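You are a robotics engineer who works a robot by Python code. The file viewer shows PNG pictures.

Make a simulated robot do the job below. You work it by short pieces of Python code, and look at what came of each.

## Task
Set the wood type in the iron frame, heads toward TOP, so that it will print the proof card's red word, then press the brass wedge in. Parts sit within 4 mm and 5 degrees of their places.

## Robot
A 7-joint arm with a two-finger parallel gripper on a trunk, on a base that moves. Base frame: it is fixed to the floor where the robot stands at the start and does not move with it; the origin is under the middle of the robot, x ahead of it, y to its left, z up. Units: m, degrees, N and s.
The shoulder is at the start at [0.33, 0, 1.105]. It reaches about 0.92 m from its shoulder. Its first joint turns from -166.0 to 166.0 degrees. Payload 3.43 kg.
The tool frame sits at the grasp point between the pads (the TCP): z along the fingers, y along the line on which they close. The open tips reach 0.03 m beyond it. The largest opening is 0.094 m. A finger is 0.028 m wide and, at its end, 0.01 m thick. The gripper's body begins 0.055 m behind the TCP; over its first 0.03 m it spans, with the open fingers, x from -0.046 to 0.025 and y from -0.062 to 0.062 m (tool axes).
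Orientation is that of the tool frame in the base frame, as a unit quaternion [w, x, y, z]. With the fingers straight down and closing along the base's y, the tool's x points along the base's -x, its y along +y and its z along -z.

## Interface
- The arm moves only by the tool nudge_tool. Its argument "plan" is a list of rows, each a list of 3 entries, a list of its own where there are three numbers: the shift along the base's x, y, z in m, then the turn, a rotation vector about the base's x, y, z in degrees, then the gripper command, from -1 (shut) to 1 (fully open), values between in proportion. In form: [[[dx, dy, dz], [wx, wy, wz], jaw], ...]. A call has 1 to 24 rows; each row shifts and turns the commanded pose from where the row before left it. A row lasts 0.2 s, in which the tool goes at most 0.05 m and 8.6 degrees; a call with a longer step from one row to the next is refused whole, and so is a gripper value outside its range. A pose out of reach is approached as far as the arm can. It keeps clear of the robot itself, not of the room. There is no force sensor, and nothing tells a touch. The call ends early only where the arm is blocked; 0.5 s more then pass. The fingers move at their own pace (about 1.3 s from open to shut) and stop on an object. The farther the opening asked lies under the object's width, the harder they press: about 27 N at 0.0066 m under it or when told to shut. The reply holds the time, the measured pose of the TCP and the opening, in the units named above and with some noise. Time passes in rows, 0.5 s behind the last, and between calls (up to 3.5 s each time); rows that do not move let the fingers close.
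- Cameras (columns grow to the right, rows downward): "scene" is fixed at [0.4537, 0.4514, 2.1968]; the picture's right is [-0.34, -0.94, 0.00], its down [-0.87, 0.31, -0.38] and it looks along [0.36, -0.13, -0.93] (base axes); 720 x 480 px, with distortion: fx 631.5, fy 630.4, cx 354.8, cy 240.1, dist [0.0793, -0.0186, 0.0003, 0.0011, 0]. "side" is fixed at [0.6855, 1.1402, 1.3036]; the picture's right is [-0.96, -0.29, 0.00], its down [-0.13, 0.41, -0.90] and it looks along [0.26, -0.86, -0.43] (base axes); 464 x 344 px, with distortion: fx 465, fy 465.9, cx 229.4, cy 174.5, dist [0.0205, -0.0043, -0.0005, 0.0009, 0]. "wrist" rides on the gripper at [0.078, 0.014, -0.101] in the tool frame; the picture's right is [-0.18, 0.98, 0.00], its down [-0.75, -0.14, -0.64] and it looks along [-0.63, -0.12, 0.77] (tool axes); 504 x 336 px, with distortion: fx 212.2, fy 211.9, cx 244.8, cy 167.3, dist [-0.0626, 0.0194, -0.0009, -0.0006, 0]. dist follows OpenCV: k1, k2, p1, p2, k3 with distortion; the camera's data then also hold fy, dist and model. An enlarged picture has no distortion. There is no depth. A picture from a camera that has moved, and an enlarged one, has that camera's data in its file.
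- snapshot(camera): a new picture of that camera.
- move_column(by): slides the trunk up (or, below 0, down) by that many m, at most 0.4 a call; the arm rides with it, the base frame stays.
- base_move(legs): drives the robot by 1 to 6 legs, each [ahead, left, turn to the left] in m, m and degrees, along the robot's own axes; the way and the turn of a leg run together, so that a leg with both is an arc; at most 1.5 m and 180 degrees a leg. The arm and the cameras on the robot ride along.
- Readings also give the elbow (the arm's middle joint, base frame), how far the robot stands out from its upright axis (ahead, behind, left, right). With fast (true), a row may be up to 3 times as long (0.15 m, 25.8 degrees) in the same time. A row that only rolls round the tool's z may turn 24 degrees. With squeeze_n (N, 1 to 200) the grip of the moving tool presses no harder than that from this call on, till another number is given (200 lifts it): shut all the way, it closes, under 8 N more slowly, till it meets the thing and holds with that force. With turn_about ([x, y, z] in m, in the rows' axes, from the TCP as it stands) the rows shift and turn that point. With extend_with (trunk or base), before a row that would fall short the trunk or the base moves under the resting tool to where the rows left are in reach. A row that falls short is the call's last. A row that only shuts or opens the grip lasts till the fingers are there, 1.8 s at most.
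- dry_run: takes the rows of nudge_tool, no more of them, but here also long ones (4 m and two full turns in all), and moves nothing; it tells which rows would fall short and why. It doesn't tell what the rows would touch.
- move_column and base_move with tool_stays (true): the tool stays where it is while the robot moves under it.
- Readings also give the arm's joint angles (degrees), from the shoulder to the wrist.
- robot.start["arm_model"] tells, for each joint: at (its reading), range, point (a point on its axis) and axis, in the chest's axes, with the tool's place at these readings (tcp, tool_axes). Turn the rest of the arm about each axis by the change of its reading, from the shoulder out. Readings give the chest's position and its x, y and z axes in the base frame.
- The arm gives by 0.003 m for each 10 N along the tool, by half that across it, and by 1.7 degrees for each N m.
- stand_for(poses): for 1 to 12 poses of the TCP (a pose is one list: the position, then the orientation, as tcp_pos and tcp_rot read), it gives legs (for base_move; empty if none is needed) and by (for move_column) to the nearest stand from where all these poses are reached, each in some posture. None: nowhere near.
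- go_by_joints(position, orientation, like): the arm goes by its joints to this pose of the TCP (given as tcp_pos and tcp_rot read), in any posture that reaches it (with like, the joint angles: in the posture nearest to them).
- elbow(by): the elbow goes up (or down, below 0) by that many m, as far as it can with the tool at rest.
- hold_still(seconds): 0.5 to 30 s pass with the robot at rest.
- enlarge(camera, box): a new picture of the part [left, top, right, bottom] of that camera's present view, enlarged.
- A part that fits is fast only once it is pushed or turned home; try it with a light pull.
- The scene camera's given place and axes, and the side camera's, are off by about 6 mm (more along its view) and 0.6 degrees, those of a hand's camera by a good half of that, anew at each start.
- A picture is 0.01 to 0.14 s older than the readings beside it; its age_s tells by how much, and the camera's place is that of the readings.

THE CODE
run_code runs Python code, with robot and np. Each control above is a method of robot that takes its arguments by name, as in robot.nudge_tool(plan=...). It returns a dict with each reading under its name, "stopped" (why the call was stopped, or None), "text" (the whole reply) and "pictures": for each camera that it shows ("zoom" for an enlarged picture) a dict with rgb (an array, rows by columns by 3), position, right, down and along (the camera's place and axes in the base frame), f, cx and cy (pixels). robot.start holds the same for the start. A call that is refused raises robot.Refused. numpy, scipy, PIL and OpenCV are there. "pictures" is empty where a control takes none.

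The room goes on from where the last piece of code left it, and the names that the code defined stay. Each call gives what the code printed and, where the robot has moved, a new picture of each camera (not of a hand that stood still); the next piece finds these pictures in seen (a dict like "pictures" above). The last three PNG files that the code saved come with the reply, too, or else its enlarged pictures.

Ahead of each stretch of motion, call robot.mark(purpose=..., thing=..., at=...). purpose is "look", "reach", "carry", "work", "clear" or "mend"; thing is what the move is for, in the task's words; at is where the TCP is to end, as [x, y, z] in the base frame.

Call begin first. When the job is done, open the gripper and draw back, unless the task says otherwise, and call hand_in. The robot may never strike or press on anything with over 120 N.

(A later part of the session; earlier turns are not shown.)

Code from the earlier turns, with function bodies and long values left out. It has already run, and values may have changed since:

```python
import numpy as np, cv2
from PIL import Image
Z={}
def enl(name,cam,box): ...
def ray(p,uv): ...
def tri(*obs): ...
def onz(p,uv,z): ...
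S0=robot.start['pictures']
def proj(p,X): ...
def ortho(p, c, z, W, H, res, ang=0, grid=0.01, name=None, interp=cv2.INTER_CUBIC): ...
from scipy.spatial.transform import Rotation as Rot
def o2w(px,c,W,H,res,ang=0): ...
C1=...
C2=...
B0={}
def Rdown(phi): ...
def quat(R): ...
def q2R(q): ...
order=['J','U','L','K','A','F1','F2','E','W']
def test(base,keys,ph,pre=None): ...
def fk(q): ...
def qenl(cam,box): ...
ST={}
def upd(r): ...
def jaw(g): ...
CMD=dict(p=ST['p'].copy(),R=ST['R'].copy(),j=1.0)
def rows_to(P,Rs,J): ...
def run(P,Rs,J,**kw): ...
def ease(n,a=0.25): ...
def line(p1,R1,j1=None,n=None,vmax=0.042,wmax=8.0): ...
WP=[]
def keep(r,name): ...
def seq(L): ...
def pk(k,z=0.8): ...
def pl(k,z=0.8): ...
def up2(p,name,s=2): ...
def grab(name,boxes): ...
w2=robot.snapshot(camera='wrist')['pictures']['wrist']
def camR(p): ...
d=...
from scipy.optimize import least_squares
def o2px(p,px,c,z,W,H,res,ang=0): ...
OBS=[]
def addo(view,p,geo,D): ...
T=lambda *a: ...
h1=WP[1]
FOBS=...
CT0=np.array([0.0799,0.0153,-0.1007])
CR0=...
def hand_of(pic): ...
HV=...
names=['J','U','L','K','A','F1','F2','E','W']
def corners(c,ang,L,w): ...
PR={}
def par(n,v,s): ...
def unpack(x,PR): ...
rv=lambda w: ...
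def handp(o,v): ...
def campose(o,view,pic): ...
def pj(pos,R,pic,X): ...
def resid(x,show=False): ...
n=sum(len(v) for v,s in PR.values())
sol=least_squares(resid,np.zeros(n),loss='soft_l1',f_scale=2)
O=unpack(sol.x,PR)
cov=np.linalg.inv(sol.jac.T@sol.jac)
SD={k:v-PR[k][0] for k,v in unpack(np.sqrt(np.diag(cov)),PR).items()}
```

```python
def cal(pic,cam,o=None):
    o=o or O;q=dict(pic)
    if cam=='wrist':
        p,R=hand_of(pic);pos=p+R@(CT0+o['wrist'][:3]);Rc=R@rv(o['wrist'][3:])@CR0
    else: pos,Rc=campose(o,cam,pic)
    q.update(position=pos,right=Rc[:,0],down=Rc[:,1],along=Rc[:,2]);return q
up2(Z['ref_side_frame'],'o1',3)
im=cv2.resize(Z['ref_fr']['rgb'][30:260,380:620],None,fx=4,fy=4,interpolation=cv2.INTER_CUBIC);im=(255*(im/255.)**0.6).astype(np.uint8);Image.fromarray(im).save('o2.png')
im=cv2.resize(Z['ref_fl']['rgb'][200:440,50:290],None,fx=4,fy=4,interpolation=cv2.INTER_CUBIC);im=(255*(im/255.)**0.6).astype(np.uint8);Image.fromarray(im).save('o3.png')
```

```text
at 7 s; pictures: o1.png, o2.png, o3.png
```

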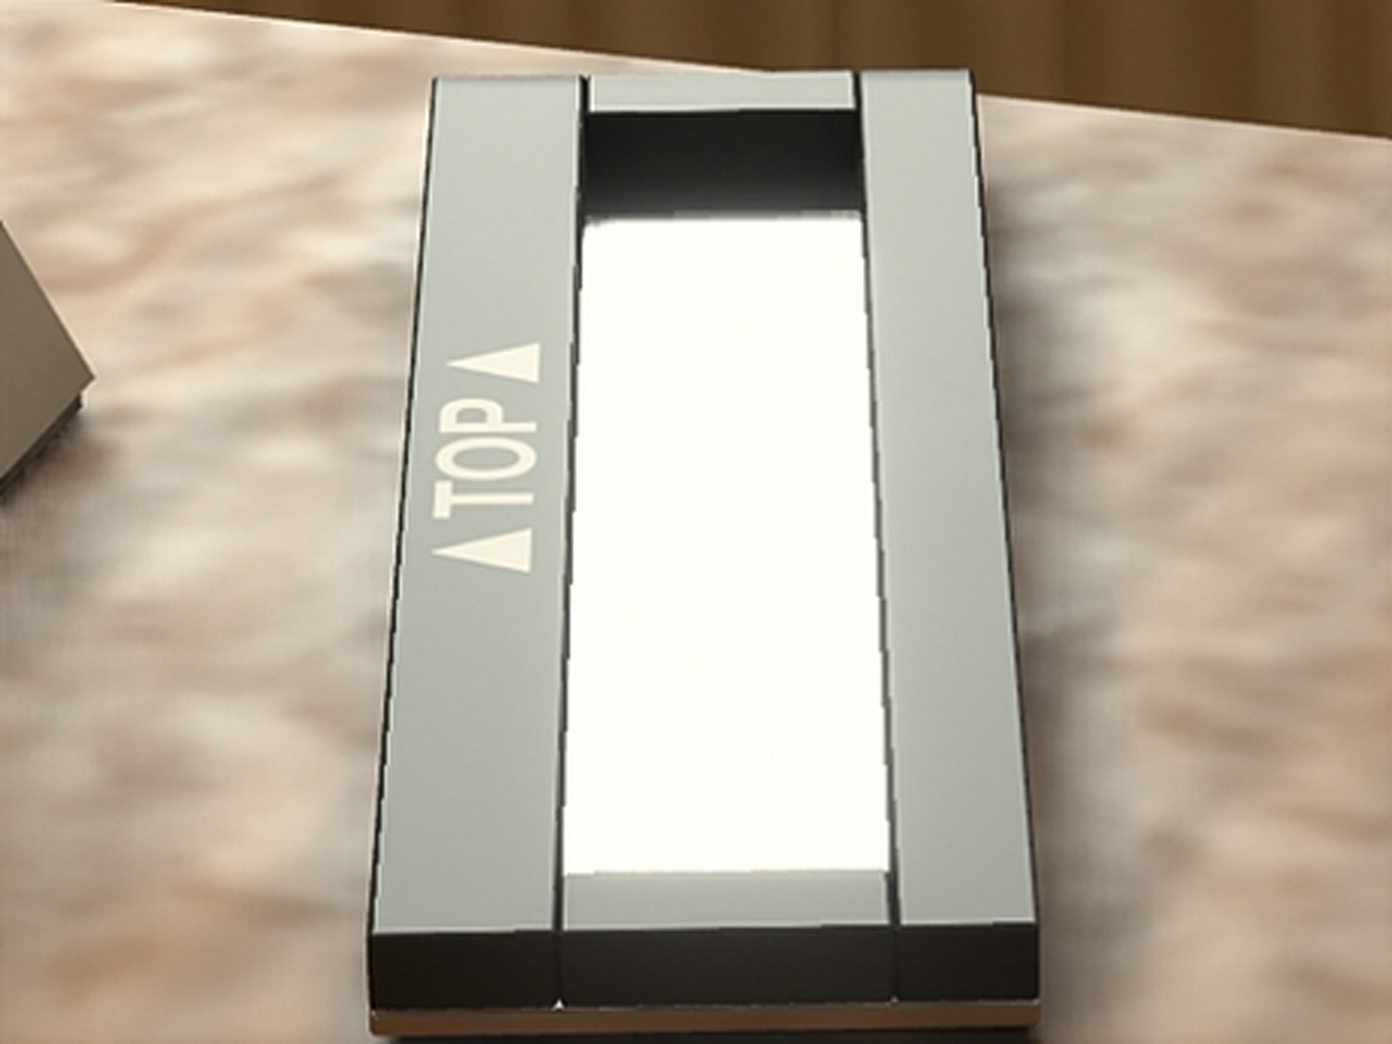

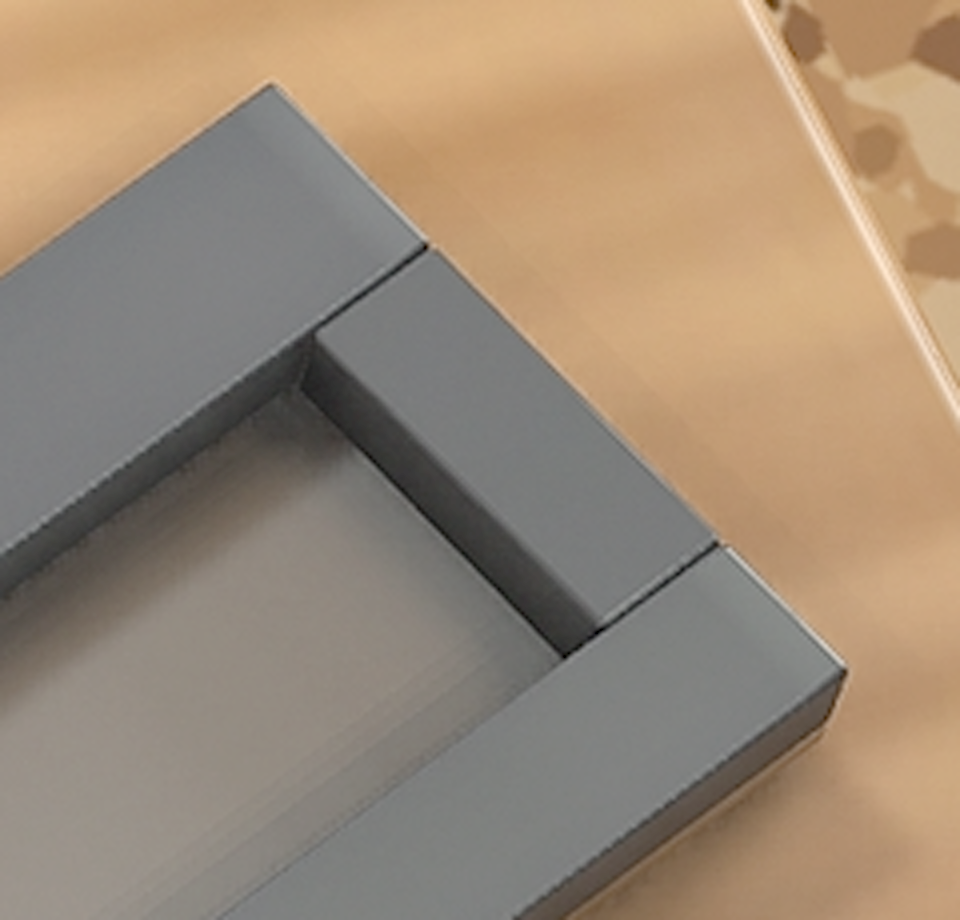

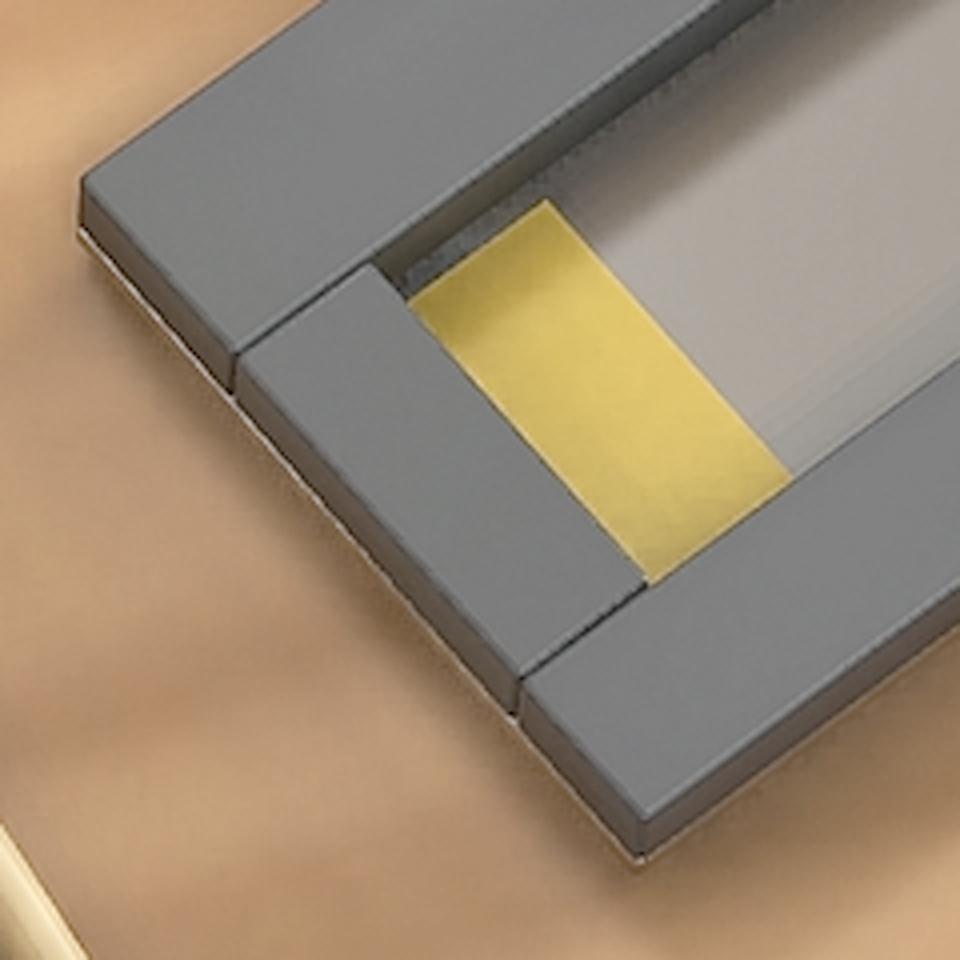

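```python
sf=cal(Z['ref_side_frame'],'side');fr_=cal(Z['ref_fr'],'scene');fl_=cal(Z['ref_fl'],'scene')
S3=lambda u,v:(sf,((u+.5)/3-.5,(v+.5)/3-.5))
FR=lambda u,v:(fr_,((u+.5)/4-.5+380,(v+.5)/4-.5+30))
FL=lambda u,v:(fl_,((u+.5)/4-.5+50,(v+.5)/4-.5+200))
FP=dict(oTR=(FR(273,83),S3(433,77)),sTR=(FR(430,244),S3(584,76)),sBR=(FR(722,543),S3(857,72)),oBR=(FR(848,671),S3(973,69)),iTR=(FR(312,332),S3(584,112)),iBR=(FR(600,628),S3(859,109)),
 oTL=(FL(82,178),S3(369,933)),sTL=(FL(235,354),S3(558,930)),sBL=(FL(522,678),S3(896,926)),oBL=(FL(645,818),S3(1038,924)),iTL=(FL(372,260),S3(560,874)),iBL=(FL(650,582),S3(892,870)),
 bTL=(FL(231,397),S3(559,1006)),bBL=(FL(515,718),S3(895,1002)),bedTR=(FR(300,386),S3(584,170)))
FX={}
for k,v in FP.items(): X,e=tri(*v);FX[k]=X;print(k,X,e)
print('inner L',np.linalg.norm(FX['iTR']-FX['iTL']),np.linalg.norm(FX['iBR']-FX['iBL']),'W',np.linalg.norm(FX['sTR']-FX['sBR']),np.linalg.norm(FX['sTL']-FX['sBL']))
d=FX['sTL']-FX['sTR']+FX['sBL']-FX['sBR'];print(np.degrees(np.arctan2(d[1],d[0]))-90,(FX['iTR']+FX['iTL']+FX['iBR']+FX['iBL'])/4)
zb=FX['bTL'][2]
pc=onz(*FL(546,200),zb);u=d/np.linalg.norm(d);print('patch',(FX['iTL']-pc)@u,(FX['iTL']-pc)@np.r_[u[1],-u[0],0])
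ts=cal(Z['tray'],'scene');ss=cal(Z['s_tray'],'side');h0b=cal(Z['h0b'],'wrist');h0a=cal(Z['h0a'],'wrist')
print('rim',tri((ts,(70,262)),(ss,(72,295))),tri((ts,(174,458)),(ss,(316,314)),(h0a,(313,5))),tri((ts,(630,205)),(ss,(372,41)),(h0b,(24,143))))
print('table?',onz(*S3(700,1031),0.753),onz(*S3(700,1004),0.756))
```

```text
oTR [ 1.1536 -0.0906  0.7687] [np.float64(0.0001), np.float64(0.0001)]
sTR [ 1.1296 -0.0986  0.7687] [np.float64(0.0), np.float64(0.0)]
sBR [ 1.0856 -0.1131  0.7689] [np.float64(0.0), np.float64(0.0)]
oBR [ 1.067  -0.1192  0.7693] [np.float64(0.0001), np.float64(0.0001)]
iTR [ 1.1238 -0.0821  0.7692] [np.float64(0.0), np.float64(0.0)]
iBR [ 1.0803 -0.0965  0.7694] [np.float64(0.0002), np.float64(0.0002)]
oTL [1.0559 0.2016 0.7689] [np.float64(0.0001), np.float64(0.0001)]
sTL [1.0316 0.1938 0.7692] [np.float64(0.0001), np.float64(0.0001)]
sBL [0.9881 0.1789 0.769 ] [np.float64(0.0001), np.float64(0.0001)]
oBL [0.9697 0.1726 0.7689] [np.float64(0.0), np.float64(0.0)]
iTL [1.0372 0.1767 0.7683] [np.float64(0.0), np.float64(0.0)]
iBL [0.9937 0.1627 0.7687] [np.float64(0.0001), np.float64(0.0001)]
bTL [1.0318 0.1937 0.7575] [np.float64(0.0002), np.float64(0.0002)]
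bBL [0.9884 0.1789 0.7572] [np.float64(0.0002), np.float64(0.0002)]
bedTR [ 1.1236 -0.0823  0.7585] [np.float64(0.0005), np.float64(0.0005)]
inner L 0.2728904131953712 0.27334689803981904 W 0.046239995297166124 0.045970888062650345
18.497955503668152 [1.0587 0.0402 0.7689]
patch 0.021847223706032457 0.0024435358365652313
rim (array([1.0586, 0.6389, 0.765 ]), [np.float64(0.0001), np.float64(0.0001)]) (array([0.8879, 0.6065, 0.7651]), [np.float64(0.0008), np.float64(0.0001), np.float64(0.0007)]) (array([0.9604, 0.2298, 0.7641]), [np.float64(0.0005), np.float64(0.0005), np.float64(0.0003)])
table? [1.0136 0.1872 0.753 ] [1.0142 0.1851 0.756 ]
at 7 s; pictures: none, as the robot has not moved
```

```python
def now():
    w=robot.snapshot(camera='wrist')['pictures']['wrist'];p,R=hand_of(w);ST['pic']=w
    ST['pc']=p;ST['Rc']=R;ST['pm']=(p+ST['p'])/2
    print('  cam-based tcp',p,'phi %.2f'%(np.degrees(np.arctan2(R[1,0],R[0,0]))%360),'z',R[:,2],'err mm',(p-CMD['p'])*1000)
    return w
def draw(pic,segs,name=None,s=2,col=(0,255,255)):
    im=cv2.resize(pic['rgb'],None,fx=s,fy=s,interpolation=cv2.INTER_CUBIC)
    for a,b in segs:
        q=(proj(pic,np.array([a,b]))+.5)*s-.5
        if np.abs(q).max()<1e4: cv2.line(im,tuple(int(round(x*16)) for x in q[0]),tuple(int(round(x*16)) for x in q[1]),col,1,cv2.LINE_AA,4)
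    if name: Image.fromarray(im).save(name+'.png')
    return im
def boxsegs(c,ang,L,w,z0,z1):
    cs=corners(np.array(c),ang,L,w);S=[]
    for i in range(4):
        j=(i+1)%4;S+=[(np.r_[cs[i],z1],np.r_[cs[j],z1]),(np.r_[cs[i],z0],np.r_[cs[j],z0]),(np.r_[cs[i],z0],np.r_[cs[i],z1])]
    return S
robot.mark(purpose='reach',thing='wood type J',at=[0.9291,0.574,0.8005])
r=run(*line([0.930,0.574,0.7995],Rdown(184.5),jaw(0.058),n=5))
now()
z=cal(qenl('wrist',[185,105,311,189]),'wrist');b=O['J']
draw(z,boxsegs(b[:2],b[2],0.0442,b[3],0.757,0.7771),'o1')
Z['gs']=qenl('side',[150,280,227,338]);up2(Z['gs'],'o2')
```

```text
t 8.3 tcp [0.9273 0.5746 0.8019] phi 184.36 zaxis [ 0.002   0.0001 -1.    ] gap 0.0579 stopped None q [-91.6, 83.8, 96.5, 76.9, -85.4, -81.7, 9.7] elbow [0.5961, 0.5219, 1.0572] chest [0.5787, 0.1524, 1.1012]
  err mm [-2.7  0.6  2.4] rot err [ 0.0045 -0.1145 -0.1433]
  cam-based tcp [0.93   0.5749 0.8013] phi 184.26 z [ 0.0013  0.0011 -1.    ] err mm [0.0419 0.8889 1.7911]
at 8 s; pictures: scene, wrist, side, o1.png, o2.png
```

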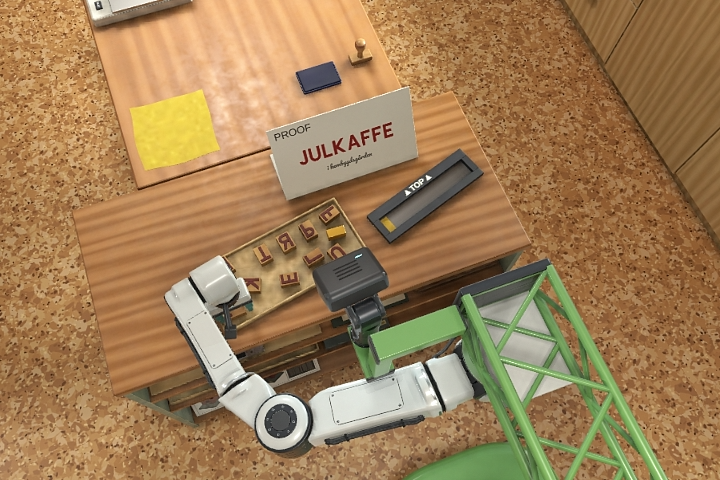

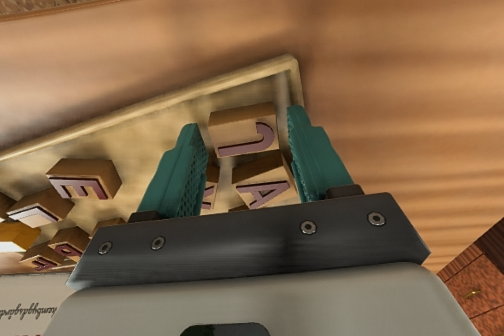

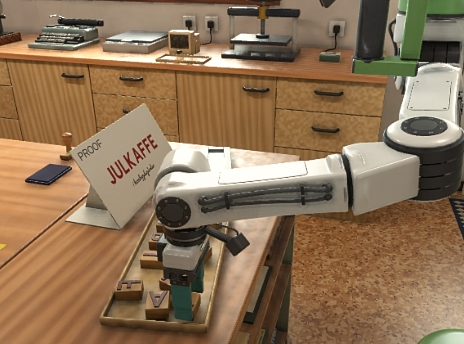

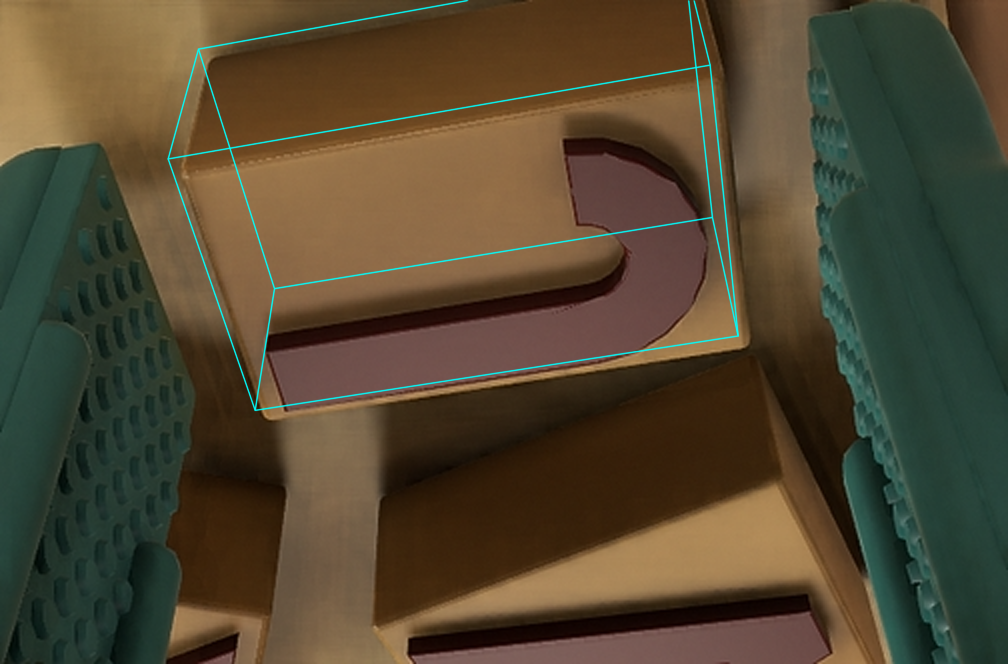

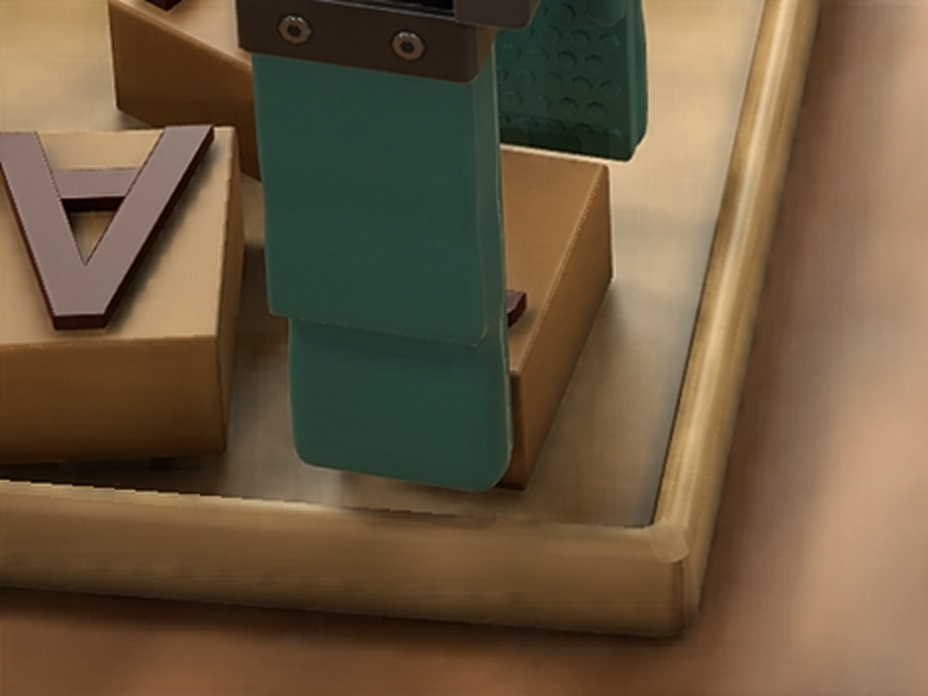

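```python
from scipy.ndimage import map_coordinates, gaussian_filter, gaussian_filter1d
CT=CT0+O['wrist'][:3];CR=rv(O['wrist'][3:])@CR0
BL,BH=0.0442,0.0201
def toolpic(pic):
    q=dict(pic);q.update(position=CT,right=CR[:,0],down=CR[:,1],along=CR[:,2]);return q
def atpose(pic,p,R):
    q=dict(pic);Rc=R@CR;q.update(position=p+R@CT,right=Rc[:,0],down=Rc[:,1],along=Rc[:,2]);return q
def prep(pic):
    if '_f' not in pic:
        im=pic['rgb'].astype(float);s=gaussian_filter(im,(1,1,0))
        pic['_f']=np.sqrt(gaussian_filter(im,(0.7,0.7,0))+4)
        teal=(s[...,1]>s[...,0]*1.25+3)
        pic['_teal']=cv2.dilate(teal.astype(np.uint8),np.ones((5,5),np.uint8))>0
        red=(s[...,0]>s[...,1]*1.3)&(s[...,2]>s[...,1]*0.82)
        pic['_red']=cv2.dilate(red.astype(np.uint8),np.ones((3,3),np.uint8))>0
    return pic
def samples(segs,step=0.002,trim=0.002):
    I=[];Tt=[]
    for i,(a,b) in enumerate(segs):
        l=np.linalg.norm(b-a);n=max(2,int((l-2*trim)/step))
        t=np.linspace(trim/l,1-trim/l,n);I+=[i]*n;Tt+=list(t)
    return np.array(I),np.array(Tt)
def pts_of(segs,I,Tt):
    S=np.array(segs);return S[I,0]+(S[I,1]-S[I,0])*Tt[:,None],S[I,1]-S[I,0]
def hidden(X,cam,boxes):
    h=np.zeros(len(X),bool)
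    for c,Rb,half in boxes:
        o=(X-c)@Rb;d=(cam-X)@Rb;d=np.where(np.abs(d)<1e-9,1e-9,d)
        t1=(-half-o)/d;t2=(half-o)/d;tn=np.minimum(t1,t2).max(1);tf=np.maximum(t1,t2).min(1)
        h|=(tn<tf)&(tf>0)&(tn<1)
    return h
def search(pic,X,D,rad,mingrad=0.06,usered=True):
    prep(pic);q=proj(pic,X);t=proj(pic,X+D/np.linalg.norm(D,axis=1)[:,None]*1e-4)-q;t/=np.linalg.norm(t,axis=1)[:,None];nn=np.stack([-t[:,1],t[:,0]],1)
    dep=(X-pic['position'])@pic['along'];mpp=dep/pic['f'];rp=np.maximum(rad/mpp,2);Rm=int(np.ceil(min(rp.max(),60)))+3
    s=np.arange(-Rm,Rm+.01,0.5);H,W=pic['rgb'].shape[:2]
    Pp=q[:,None,None,:]+s[None,:,None,None]*nn[:,None,None,:]+np.arange(-3,4)[None,None,:,None]*t[:,None,None,:]
    prof=np.stack([map_coordinates(pic['_f'][...,c],[Pp[...,1],Pp[...,0]],order=1,mode='nearest').mean(2) for c in range(3)],-1)
    g=np.linalg.norm(gaussian_filter1d(prof,1.5,axis=1,order=1),axis=2)*2
    sc=g*np.exp(-0.5*(s[None]/rp[:,None])**2)*(np.abs(s)[None]<=rp[:,None])
    ismax=np.zeros_like(g,bool);ismax[:,1:-1]=(g[:,1:-1]>=g[:,:-2])&(g[:,1:-1]>=g[:,2:]);sc=sc*ismax
    k=np.clip(sc.argmax(1),1,len(s)-2);ii=np.arange(len(k));a,b,c=g[ii,k-1],g[ii,k],g[ii,k+1]
    off=s[k]+0.5*np.clip(0.5*(a-c)/np.minimum(a-2*b+c,-1e-9),-1,1);m=q+off[:,None]*nn
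    ok=(sc.max(1)>0)&(b>mingrad)&(dep>0.02)
    for z in (q,m):
        ok&=(z[:,0]>4)&(z[:,0]<W-5)&(z[:,1]>4)&(z[:,1]<H-5)
        xi=np.clip(z[:,0].round().astype(int),0,W-1);yi=np.clip(z[:,1].round().astype(int),0,H-1)
        ok&=~pic['_teal'][yi,xi]
    if usered: ok&=~pic['_red'][yi,xi]
    return m,nn,mpp,ok
def efit(model,x0,sig,rads=(0.002,0.001,0.0005),name=None,verbose=True,**kw):
    # model(x) -> list of (pic, segs, occluder boxes)
    x0=np.array(x0,float);sig=np.array(sig,float);x=x0.copy()
    for rad in rads:
        M=[]
        for pic,segs,occ in model(x):
            I,Tt=samples(segs);X,D=pts_of(segs,I,Tt);m,nn,mpp,ok=search(pic,X,D,rad,**kw)
            ok&=~hidden(X,np.array(pic['position']),occ);M.append((I[ok],Tt[ok],m[ok],nn[ok],mpp[ok]))
        def f(y):
            r=[]
            for (pic,segs,occ),(I,Tt,m,nn,mpp) in zip(model(x0+y*sig),M):
                if len(I): r.append(((proj(pic,pts_of(segs,I,Tt)[0])-m)*nn).sum(1)*mpp/0.0003)
            e=np.concatenate(r);fs=max(rad/0.0003/3,0.5)
            return np.r_[np.sign(e)*fs*np.sqrt(np.log1p((e/fs)**2)),y]
        s=least_squares(f,(x-x0)/sig);x=x0+s.x*sig
    e=s.fun[:-len(x)];sd=np.sqrt(np.diag(np.linalg.inv(s.jac.T@s.jac)))*sig
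    if verbose: print('  fit n',len(e),'med mm %.3f'%(np.median(np.abs(e))*.3),'x',x,'sd',sd)
    ims=[]
    if name:
        for (pic,segs,occ),(I,Tt,m,nn,mpp) in zip(model(x),M):
            im=cv2.resize(pic['rgb'],None,fx=2,fy=2,interpolation=cv2.INTER_CUBIC);im=(255*(im/255.)**0.8).astype(np.uint8)
            I2,T2=samples(segs,0.001,0.0001);X,_=pts_of(segs,I2,T2);X=X[~hidden(X,np.array(pic['position']),occ)]
            for q in (proj(pic,X)+.5)*2-.5:
                if np.abs(q).max()<5000: cv2.circle(im,(int(round(q[0])),int(round(q[1]))),1,(0,255,255),-1)
            for q in (m+.5)*2-.5: cv2.circle(im,(int(round(q[0])),int(round(q[1]))),1,(255,0,0),-1)
            ims.append(im)
        Wm=max(i.shape[1] for i in ims)
        Image.fromarray(np.vstack([np.pad(i,((0,0),(0,Wm-i.shape[1]),(0,0))) for i in ims])).save(name+'.png')
    return x
def box3(c,Rb,L,w,H):
    # c: centre of the top face; Rb: columns head, left, up
    cs=[c+Rb@np.array([a*L/2,b*w/2,0]) for a,b in((1,1),(1,-1),(-1,-1),(-1,1))];dn=-Rb[:,2]*H;S=[]
    for i in range(4):
        j=(i+1)%4;S+=[(cs[i],cs[j]),(cs[i]+dn,cs[j]+dn),(cs[i]+dn,cs[i])]
    return S,(c+dn/2,Rb,np.array([L,w,H])/2-0.00015)
Rz=lambda a:rv([0,0,np.radians(a)])
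RB_TOOL=np.array([[0,1,0],[1,0,0],[0,0,-1.]]) # block axes in the tool frame
def dims(k): return (0.0434,O[k][3],0.0262) if k=='W' else (BL,O[k][3],BH)
def inhand(k,x0=(0,0,0.0235,0,0,0),sig=(.003,.003,.002,3,.3,.3),name='o1',rads=(0.003,0.0015,0.0007,0.0004)):
    pic=prep(toolpic(qenl('wrist',[180,82,324,178])))
    def model(x):
        S,bx=box3(x[:3],rv(np.radians([x[4],x[5],0]))@Rz(x[3])@RB_TOOL,*dims(k));return [(pic,S,[bx])]
    return efit(model,x0,sig,rads,name)
x=inhand('J')
```

```text
fit n 99 med mm 0.044 x [ 0.0005  0.0002  0.0229 -0.117  -0.0128  0.2204] sd [0.0001 0.0001 0.0003 0.25   0.2752 0.2139]
at 8 s; pictures: o1.png
```

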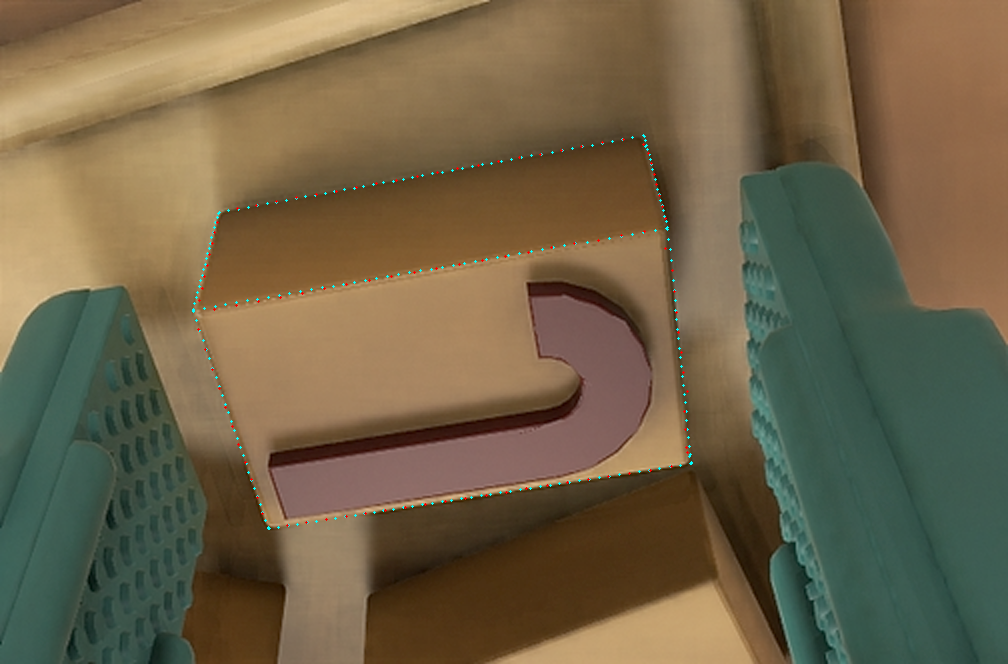

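```python
OFF=np.array([-0.0016,0.0003,0.002])
CMD['p']=CMD['p']+OFF
r=run([CMD['p']],[CMD['R']],[jaw(0.038)])
now()
x=inhand('J',x0=(0.0005,0,0.023,0,0,0))
Z['gs']=qenl('side',[150,280,227,338]);up2(Z['gs'],'o2')
Z['gR']=qenl('wrist',[240,95,324,151]);Z['gL']=qenl('wrist',[180,105,264,161])
Image.fromarray(np.vstack([cv2.resize((255*(Z[k]['rgb']/255.)**0.7).astype(np.uint8),None,fx=2,fy=2,interpolation=cv2.INTER_CUBIC) for k in('gL','gR')])).save('o3.png')
```

```text
t 9.9 tcp [0.9292 0.5737 0.8014] phi 184.36 zaxis [ 0.  0. -1.] gap 0.0438 stopped None q [-91.4, 83.8, 96.5, 76.8, -85.4, -81.8, 9.6] elbow [0.5987, 0.5215, 1.0586] chest [0.5787, 0.1524, 1.1012]
  err mm [ 0.8 -0.6 -0.1] rot err [-0.      0.     -0.1433]
  cam-based tcp [0.9311 0.5737 0.8011] phi 184.31 z [-0.001   0.0007 -1.    ] err mm [ 2.7253 -0.585  -0.3852]
  fit n 82 med mm 0.047 x [ 0.001   0.0003  0.0229 -0.3048 -0.0596  0.2319] sd [0.0002 0.0001 0.0003 0.274  0.2849 0.2113]
at 10 s; pictures: scene, wrist, side, o1.png, o2.png, o3.png
```

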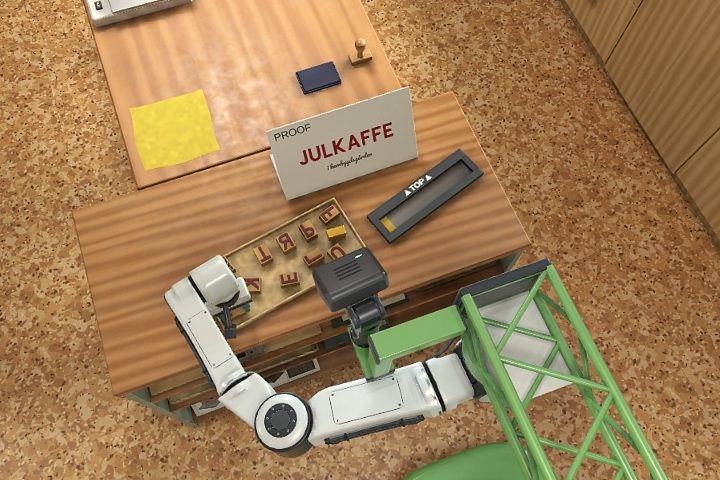

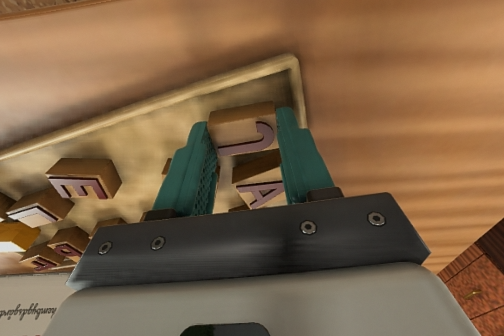

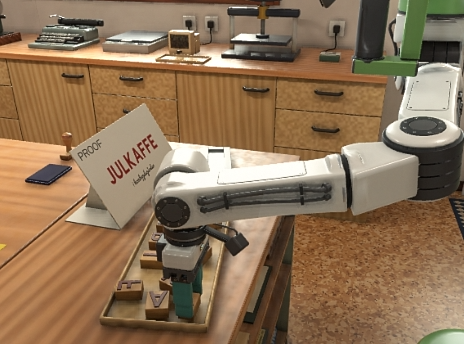

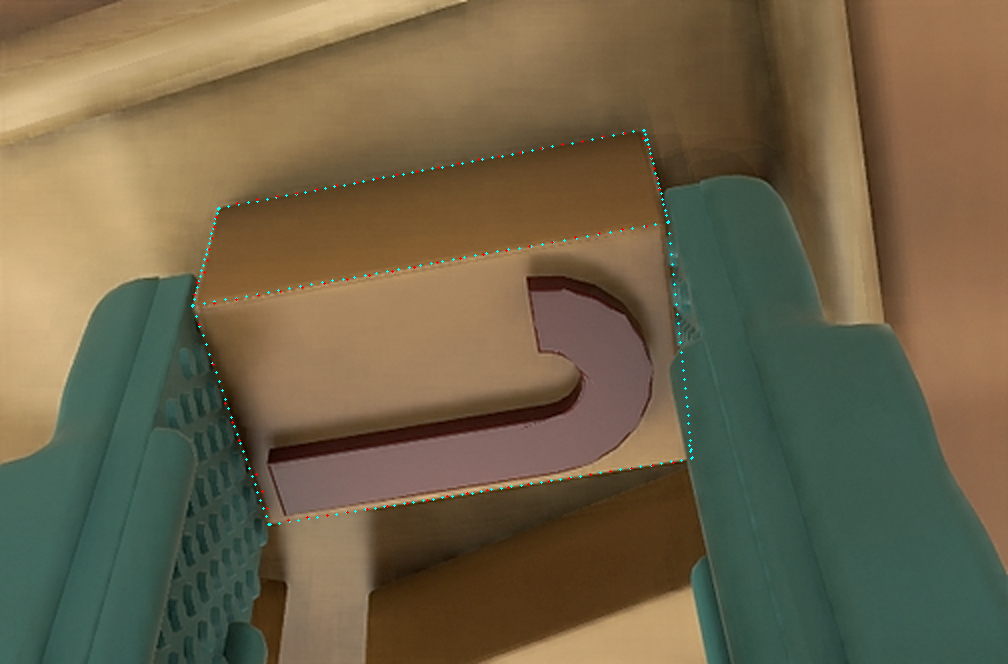

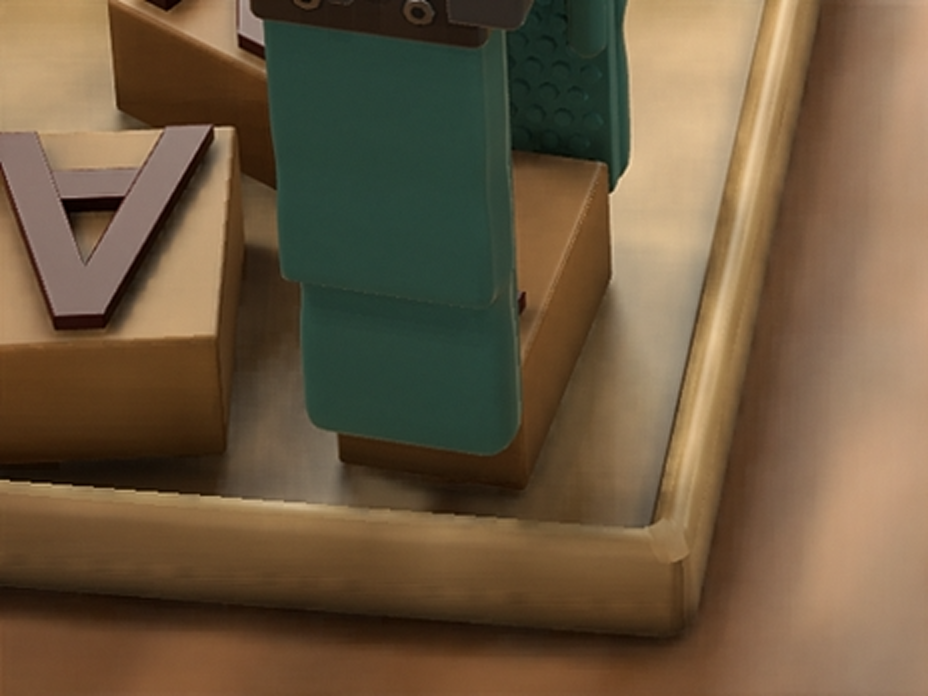

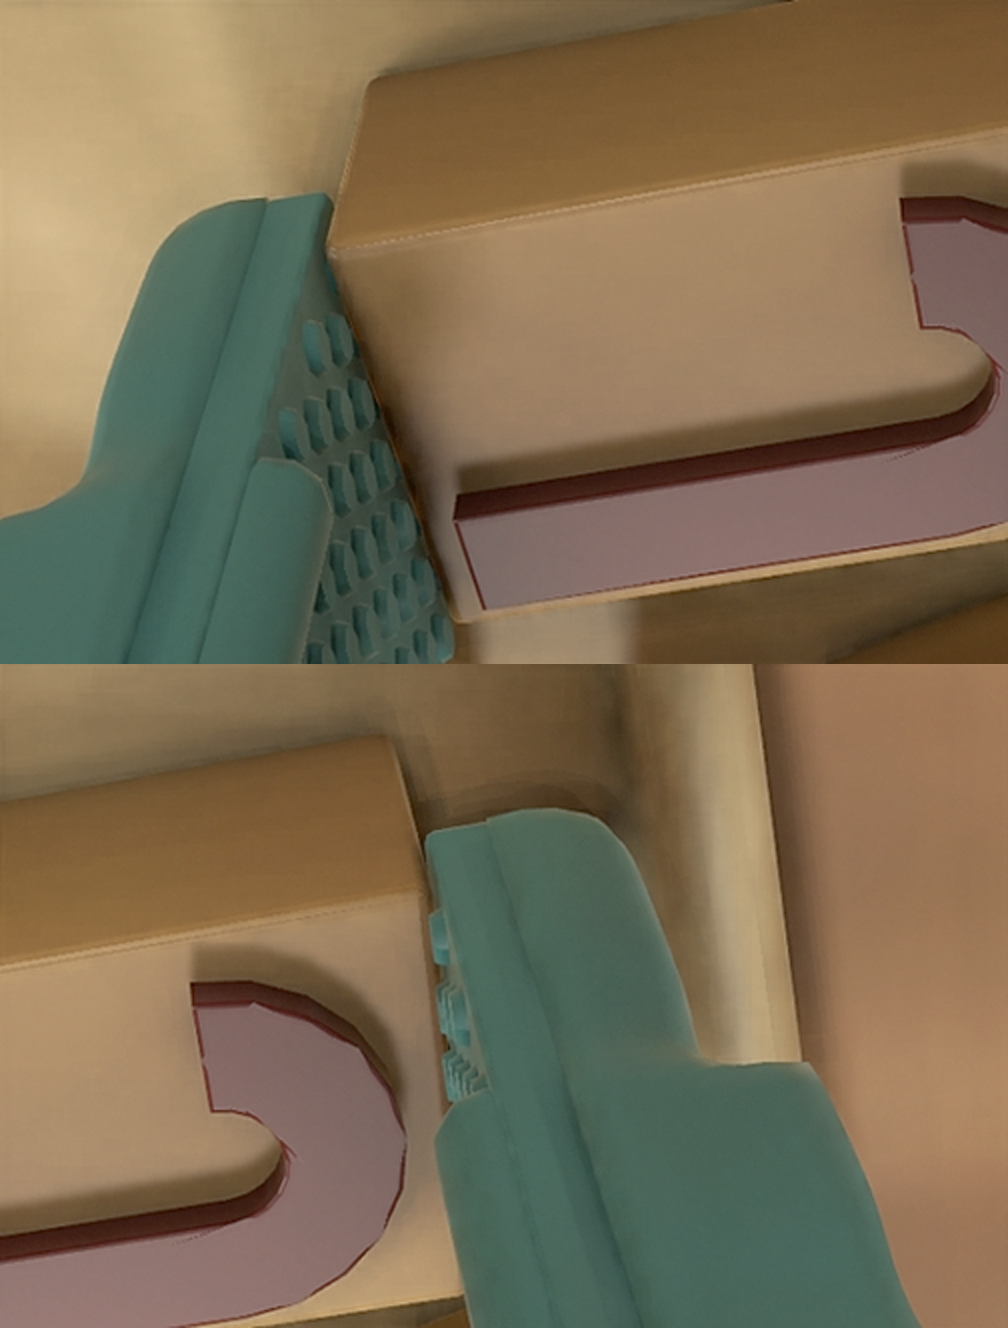

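```python
FRM=dict(c=np.array([1.0587,0.0402]),ang=18.5,L=0.2731,W=0.0461,zt=0.769,zb=0.757)
def fax():
    a=np.radians(FRM['ang']);return np.array([np.cos(a),np.sin(a)]),np.array([np.sin(a),-np.cos(a)])
WD={k:O[k][3]-0.0001 for k in names}
def layout():
    g=(FRM['L']-sum(WD.values()))/10;s=FRM['L']/2;P={}
    for k in order: s-=g;P[k]=s-WD[k]/2;s-=WD[k]
    return P,g
PL,GAP=layout();print(PL,GAP)
def sm(t): t=np.clip(t,0,1);return 0.5-0.5*np.cos(np.pi*t)
def phi_cmd(): R=CMD['R'];return np.degrees(np.arctan2(R[1,0],R[0,0]))%360
def arc(p1,phi1,ztop,j1=None,k0=2,k1=1,nu=4,nd=4,jrow=4,a=0.22,nmax=24,bow=0.0):
    p1=np.array(p1,float);p0=CMD['p'].copy();f0=phi_cmd();j0=CMD['j'];j1=j0 if j1 is None else j1
    d=np.linalg.norm((p1-p0)[:2]);m=int(np.ceil(max(d/0.043,abs(phi1-f0)/8.3)/(1-a)));m=min(max(m,6),nmax-k0-k1);n=m+k0+k1
    s=np.r_[np.zeros(k0),ease(m,a),np.ones(k1)];i=np.arange(1,n+1)
    z=p0[2]+(ztop-p0[2])*sm(i/nu)-(ztop-p1[2])*sm((i-(n-nd))/nd)
    P=[np.r_[p0[:2]+(p1-p0)[:2]*x+np.array([bow,0])*np.sin(np.pi*x),zz] for x,zz in zip(s,z)]
    return P,[Rdown(f0+(phi1-f0)*x) for x in s],[j0 if k<jrow else j1 for k in i]
def chk(tr):
    rows=rows_to(*tr);print(len(rows),'rows; max step',max(np.linalg.norm(r[0]) for r in rows),max(np.linalg.norm(r[1]) for r in rows), robot.dry_run(plan=rows[-24:])['text'] if len(rows)<=24 else '')
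def placepose(k,phi,ih,z):
    fu,fr=fax();c=FRM['c']+fr*PL[k];R=Rdown(phi);return np.r_[c-(R@np.array([ih[0],ih[1],0]))[:2],z]
IH=x
tgt=placepose('J',288.5,IH,0.821)
tr=arc(tgt,288.5,0.842);chk(tr)
robot.mark(purpose='carry',thing='wood type J',at=[float(tgt[0]),float(tgt[1]),0.8015])
r=run(*tr);now()
x=inhand('J',x0=IH)
Z['a']=qenl('wrist',[120,20,380,200]);up2(Z['a'],'o2')
Z['b']=qenl('side',[176,120,253,178]);up2(Z['b'],'o3')
```

```text
{'J': np.float64(0.12244874414095705), 'U': np.float64(0.09169708080445871), 'L': np.float64(0.06045147703914187), 'K': np.float64(0.028822939463160033), 'A': np.float64(-0.0077521953466206835), 'F1': np.float64(-0.041329281195008144), 'F2': np.float64(-0.07039160010307668), 'E': np.float64(-0.0994175928681626), 'W': np.float64(-0.12498327952595353)} 0.0010023679414183251
24 rows; max step 0.04095539649930174 6.3492063492064075 every row is in reach
t 14.9 tcp [ 1.0965 -0.0748  0.8195] phi 288.39 zaxis [-0.0072  0.0003 -1.    ] gap 0.0438 stopped None q [-15.2, 74.8, 79.6, 72.6, -72.2, -94.8, -163.7] elbow [0.9243, 0.2104, 1.0191] chest [0.5782, 0.1523, 1.1021]
  err mm [-1.012   0.0841 -1.5   ] rot err [ 0.0149  0.4129 -0.1082]
  cam-based tcp [ 1.0966 -0.0718  0.8194] phi 288.46 z [-0.0046 -0.0015 -1.    ] err mm [-0.8718  3.0624 -1.5723]
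  fit n 77 med mm 0.057 x [ 0.0008  0.0001  0.0234  0.1786 -0.1156  0.212 ] sd [0.0002 0.0001 0.0004 0.3164 0.2806 0.253 ]
at 15 s; pictures: scene, wrist, side, o1.png, o2.png, o3.png
```

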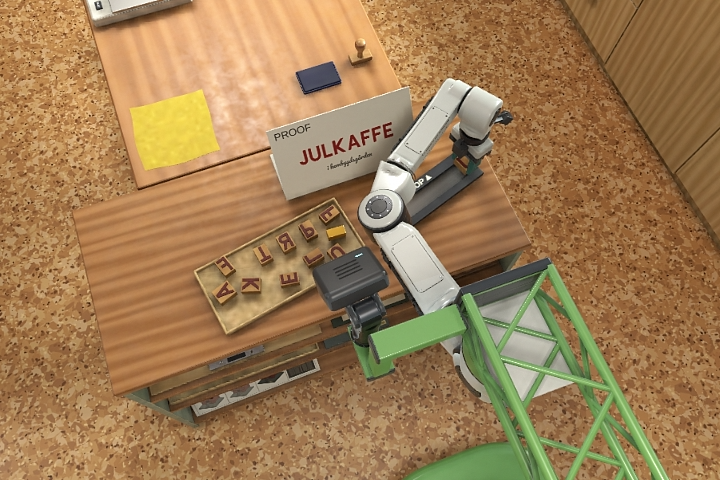

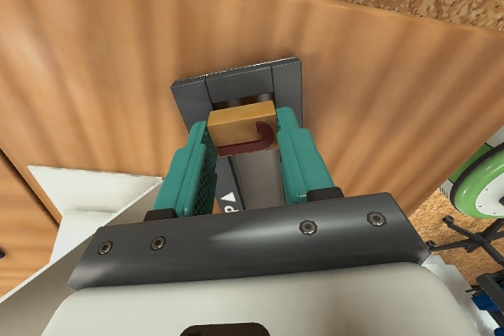

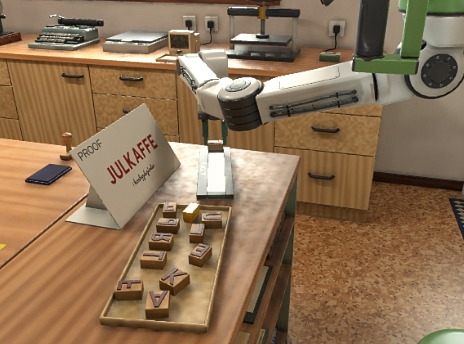

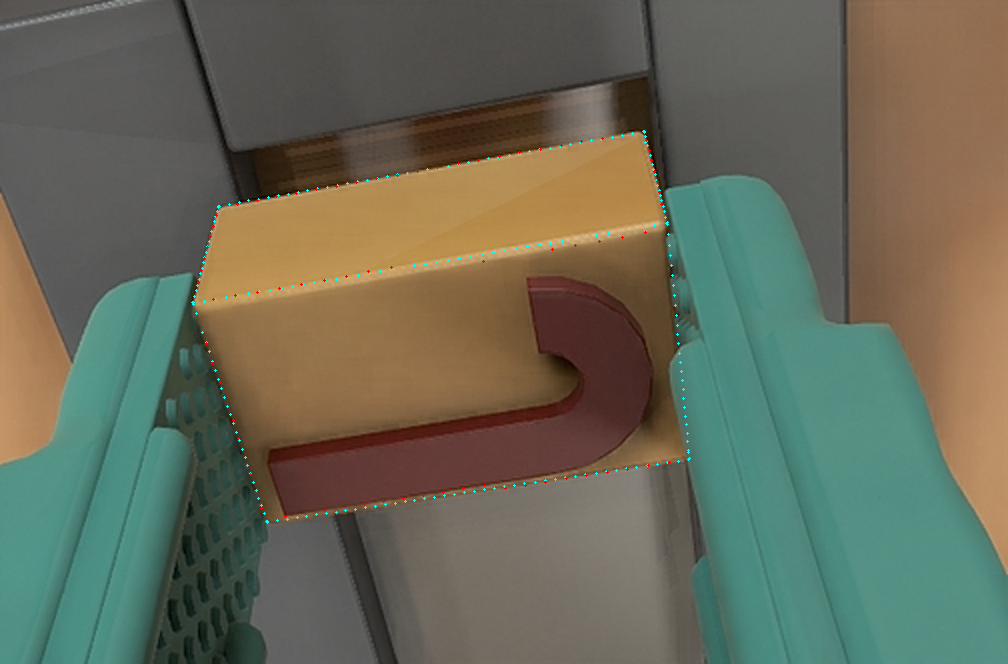

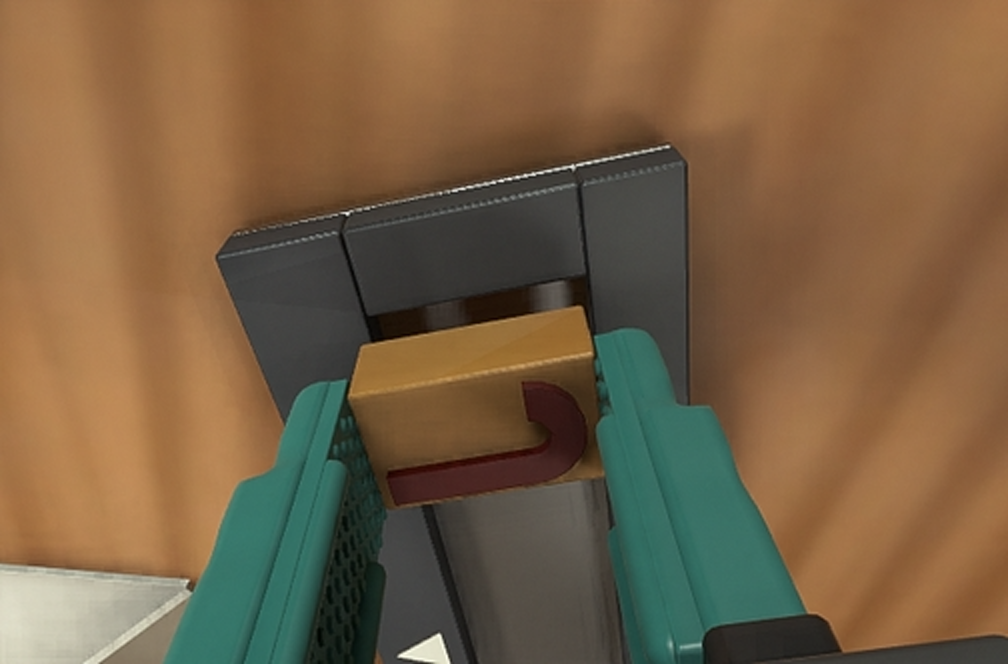

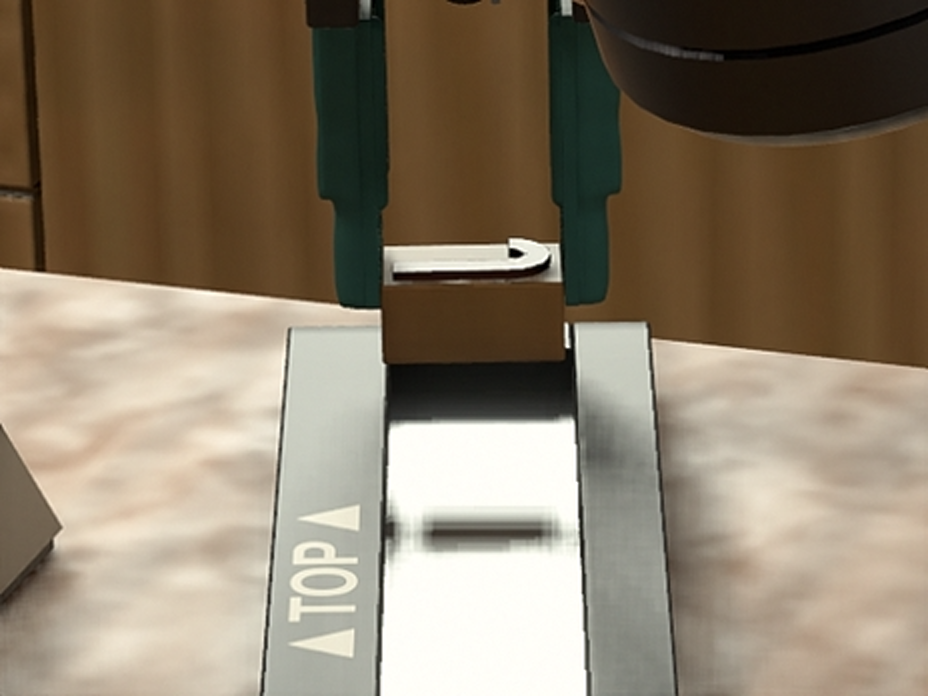

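```python
def framegeo():
    fu,fr=fax();Rb=np.column_stack([np.r_[fu,0],np.r_[-fr,0],[0,0,1]]);c=np.r_[FRM['c'],FRM['zt']];Hh=FRM['zt']-FRM['zb'];L,W=FRM['L'],FRM['W']
    bars=[(W/2+0.0253/2,0,0.0253,L+0.035),(-W/2-0.0196/2,0,0.0196,L+0.035),(0,L/2+0.00875,W,0.0175),(0,-L/2-0.00875,W,0.0175)]
    occ=[box3(c+Rb@np.array([a,b,0]),Rb,l,w,Hh)[1] for a,b,l,w in bars]
    P=lambda u,s,z=0:c+Rb@np.array([u,-s,z])
    uT,uB,sO=W/2+0.0253,-W/2-0.0196,L/2+0.0175
    S=[(P(uT,-sO),P(uT,sO)),(P(uB,-sO),P(uB,sO)),(P(W/2,-sO),P(W/2,sO)),(P(-W/2,-sO),P(-W/2,sO))]
    for g in(1,-1): S+=[(P(uT,g*sO),P(uB,g*sO)),(P(W/2,g*L/2),P(-W/2,g*L/2))]
    return S,occ
SET={}
def setgeo():
    S=[];occ=[];fu,fr=fax()
    for k,(u,s,a) in SET.items():
        d=dims(k);sg,bx=box3(np.r_[FRM['c']+fu*u+fr*s,FRM['zb']+d[2]],Rz(FRM['ang']+a),*d);S.append(sg);occ.append(bx)
    return S,occ
def heldgeo(k,ih,p,R):
    return box3(p+R@ih[:3],R@rv(np.radians([ih[4],ih[5],0]))@Rz(ih[3])@RB_TOOL,*dims(k))
def infr(p):
    fu,fr=fax();d=p[:2]-FRM['c'];return np.array([d@fu,d@fr,p[2]])
def hoverfit(k,ih,box=(140,60,350,200),name='o1',rads=(0.003,0.0015,0.0008,0.0005),p0=None):
    pic=prep(qenl('wrist',box));pic2=prep(qenl('wrist',[190,135,310,215]))
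    S,occ=framegeo();SS,oc2=setgeo();p0=(ST['pm']+CMD['p'])/2 if p0 is None else p0
    R0=Rot.from_matrix([ST['R'],ST['Rc']]).mean().as_matrix()
    def pose(x): return p0+x[:3],rv(np.radians(x[3:6]))@R0
    def model(x):
        p,R=pose(x);hb=heldgeo(k,ih,p,R)[1] if ih is not None else None
        body=(p+R@np.array([-0.0105,0,-0.07]),R,np.array([0.037,0.065,0.034]))
        oo=occ+oc2+[body]+([hb] if hb else [])
        return [(atpose(pic,p,R),S,oo),(atpose(pic2,p,R),S,oo)]
    x=efit(model,np.zeros(6),[.002,.002,.001,.15,.15,.5],rads,name,usered=False)
    p,R=pose(x);ST['pv']=p;ST['Rv']=R
    out=None
    if ih is not None:
        Rb=R@rv(np.radians([ih[4],ih[5],0]))@Rz(ih[3])@RB_TOOL;bot=p+R@ih[:3]-Rb[:,2]*dims(k)[2]
        yaw=(np.degrees(np.arctan2(Rb[1,0],Rb[0,0]))-FRM['ang']+90)%180-90;f=infr(bot)
        out=np.array([f[0],f[1]-PL[k],f[2]-FRM['zb'],yaw])
        print('  block foot: u mm %.2f  s err mm %.2f  above bed mm %.2f  yaw %.2f'%(*(out[:3]*1000),yaw),'hand-cmd mm',(p-CMD['p'])*1000)
    return out
IH=(IH+x)/2
e=hoverfit('J',IH)
def sidefit(k,ih,name='o2'):
    p,R=ST['pv'],ST['Rv'];c=proj(cal(S0['side'],'side'),p+R@ih[:3])
    pic=prep(cal(qenl('side',[c[0]-38,c[1]-22,c[0]+39,c[1]+36]),'side'));fu,fr=fax();SS,oc2=setgeo()
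    def model(x):
        S,bx=heldgeo(k,ih,p+np.r_[fu*x[0],x[1]],R);return [(pic,S,[bx]+oc2+framegeo()[1])]
    prep(pic);pic['_teal'][:]=False
    x=efit(model,np.zeros(2),[.003,.003],(0.002,0.001,0.0007),name,usered=False);return x
sx=sidefit('J',IH)
```

```text
fit n 143 med mm 0.106 x [ 0.0016  0.0008  0.0004 -0.0246  0.0093  0.0334] sd [0.0002 0.0001 0.0002 0.1446 0.1427 0.0945]
  block foot: u mm 1.35  s err mm -1.21  above bed mm 20.34  yaw 0.02 hand-cmd mm [ 1.1191  1.6084 -0.3957]
  fit n 106 med mm 0.187 x [0.0004 0.0007] sd [0.0001 0.0001]
at 15 s; pictures: o1.png, o2.png
```

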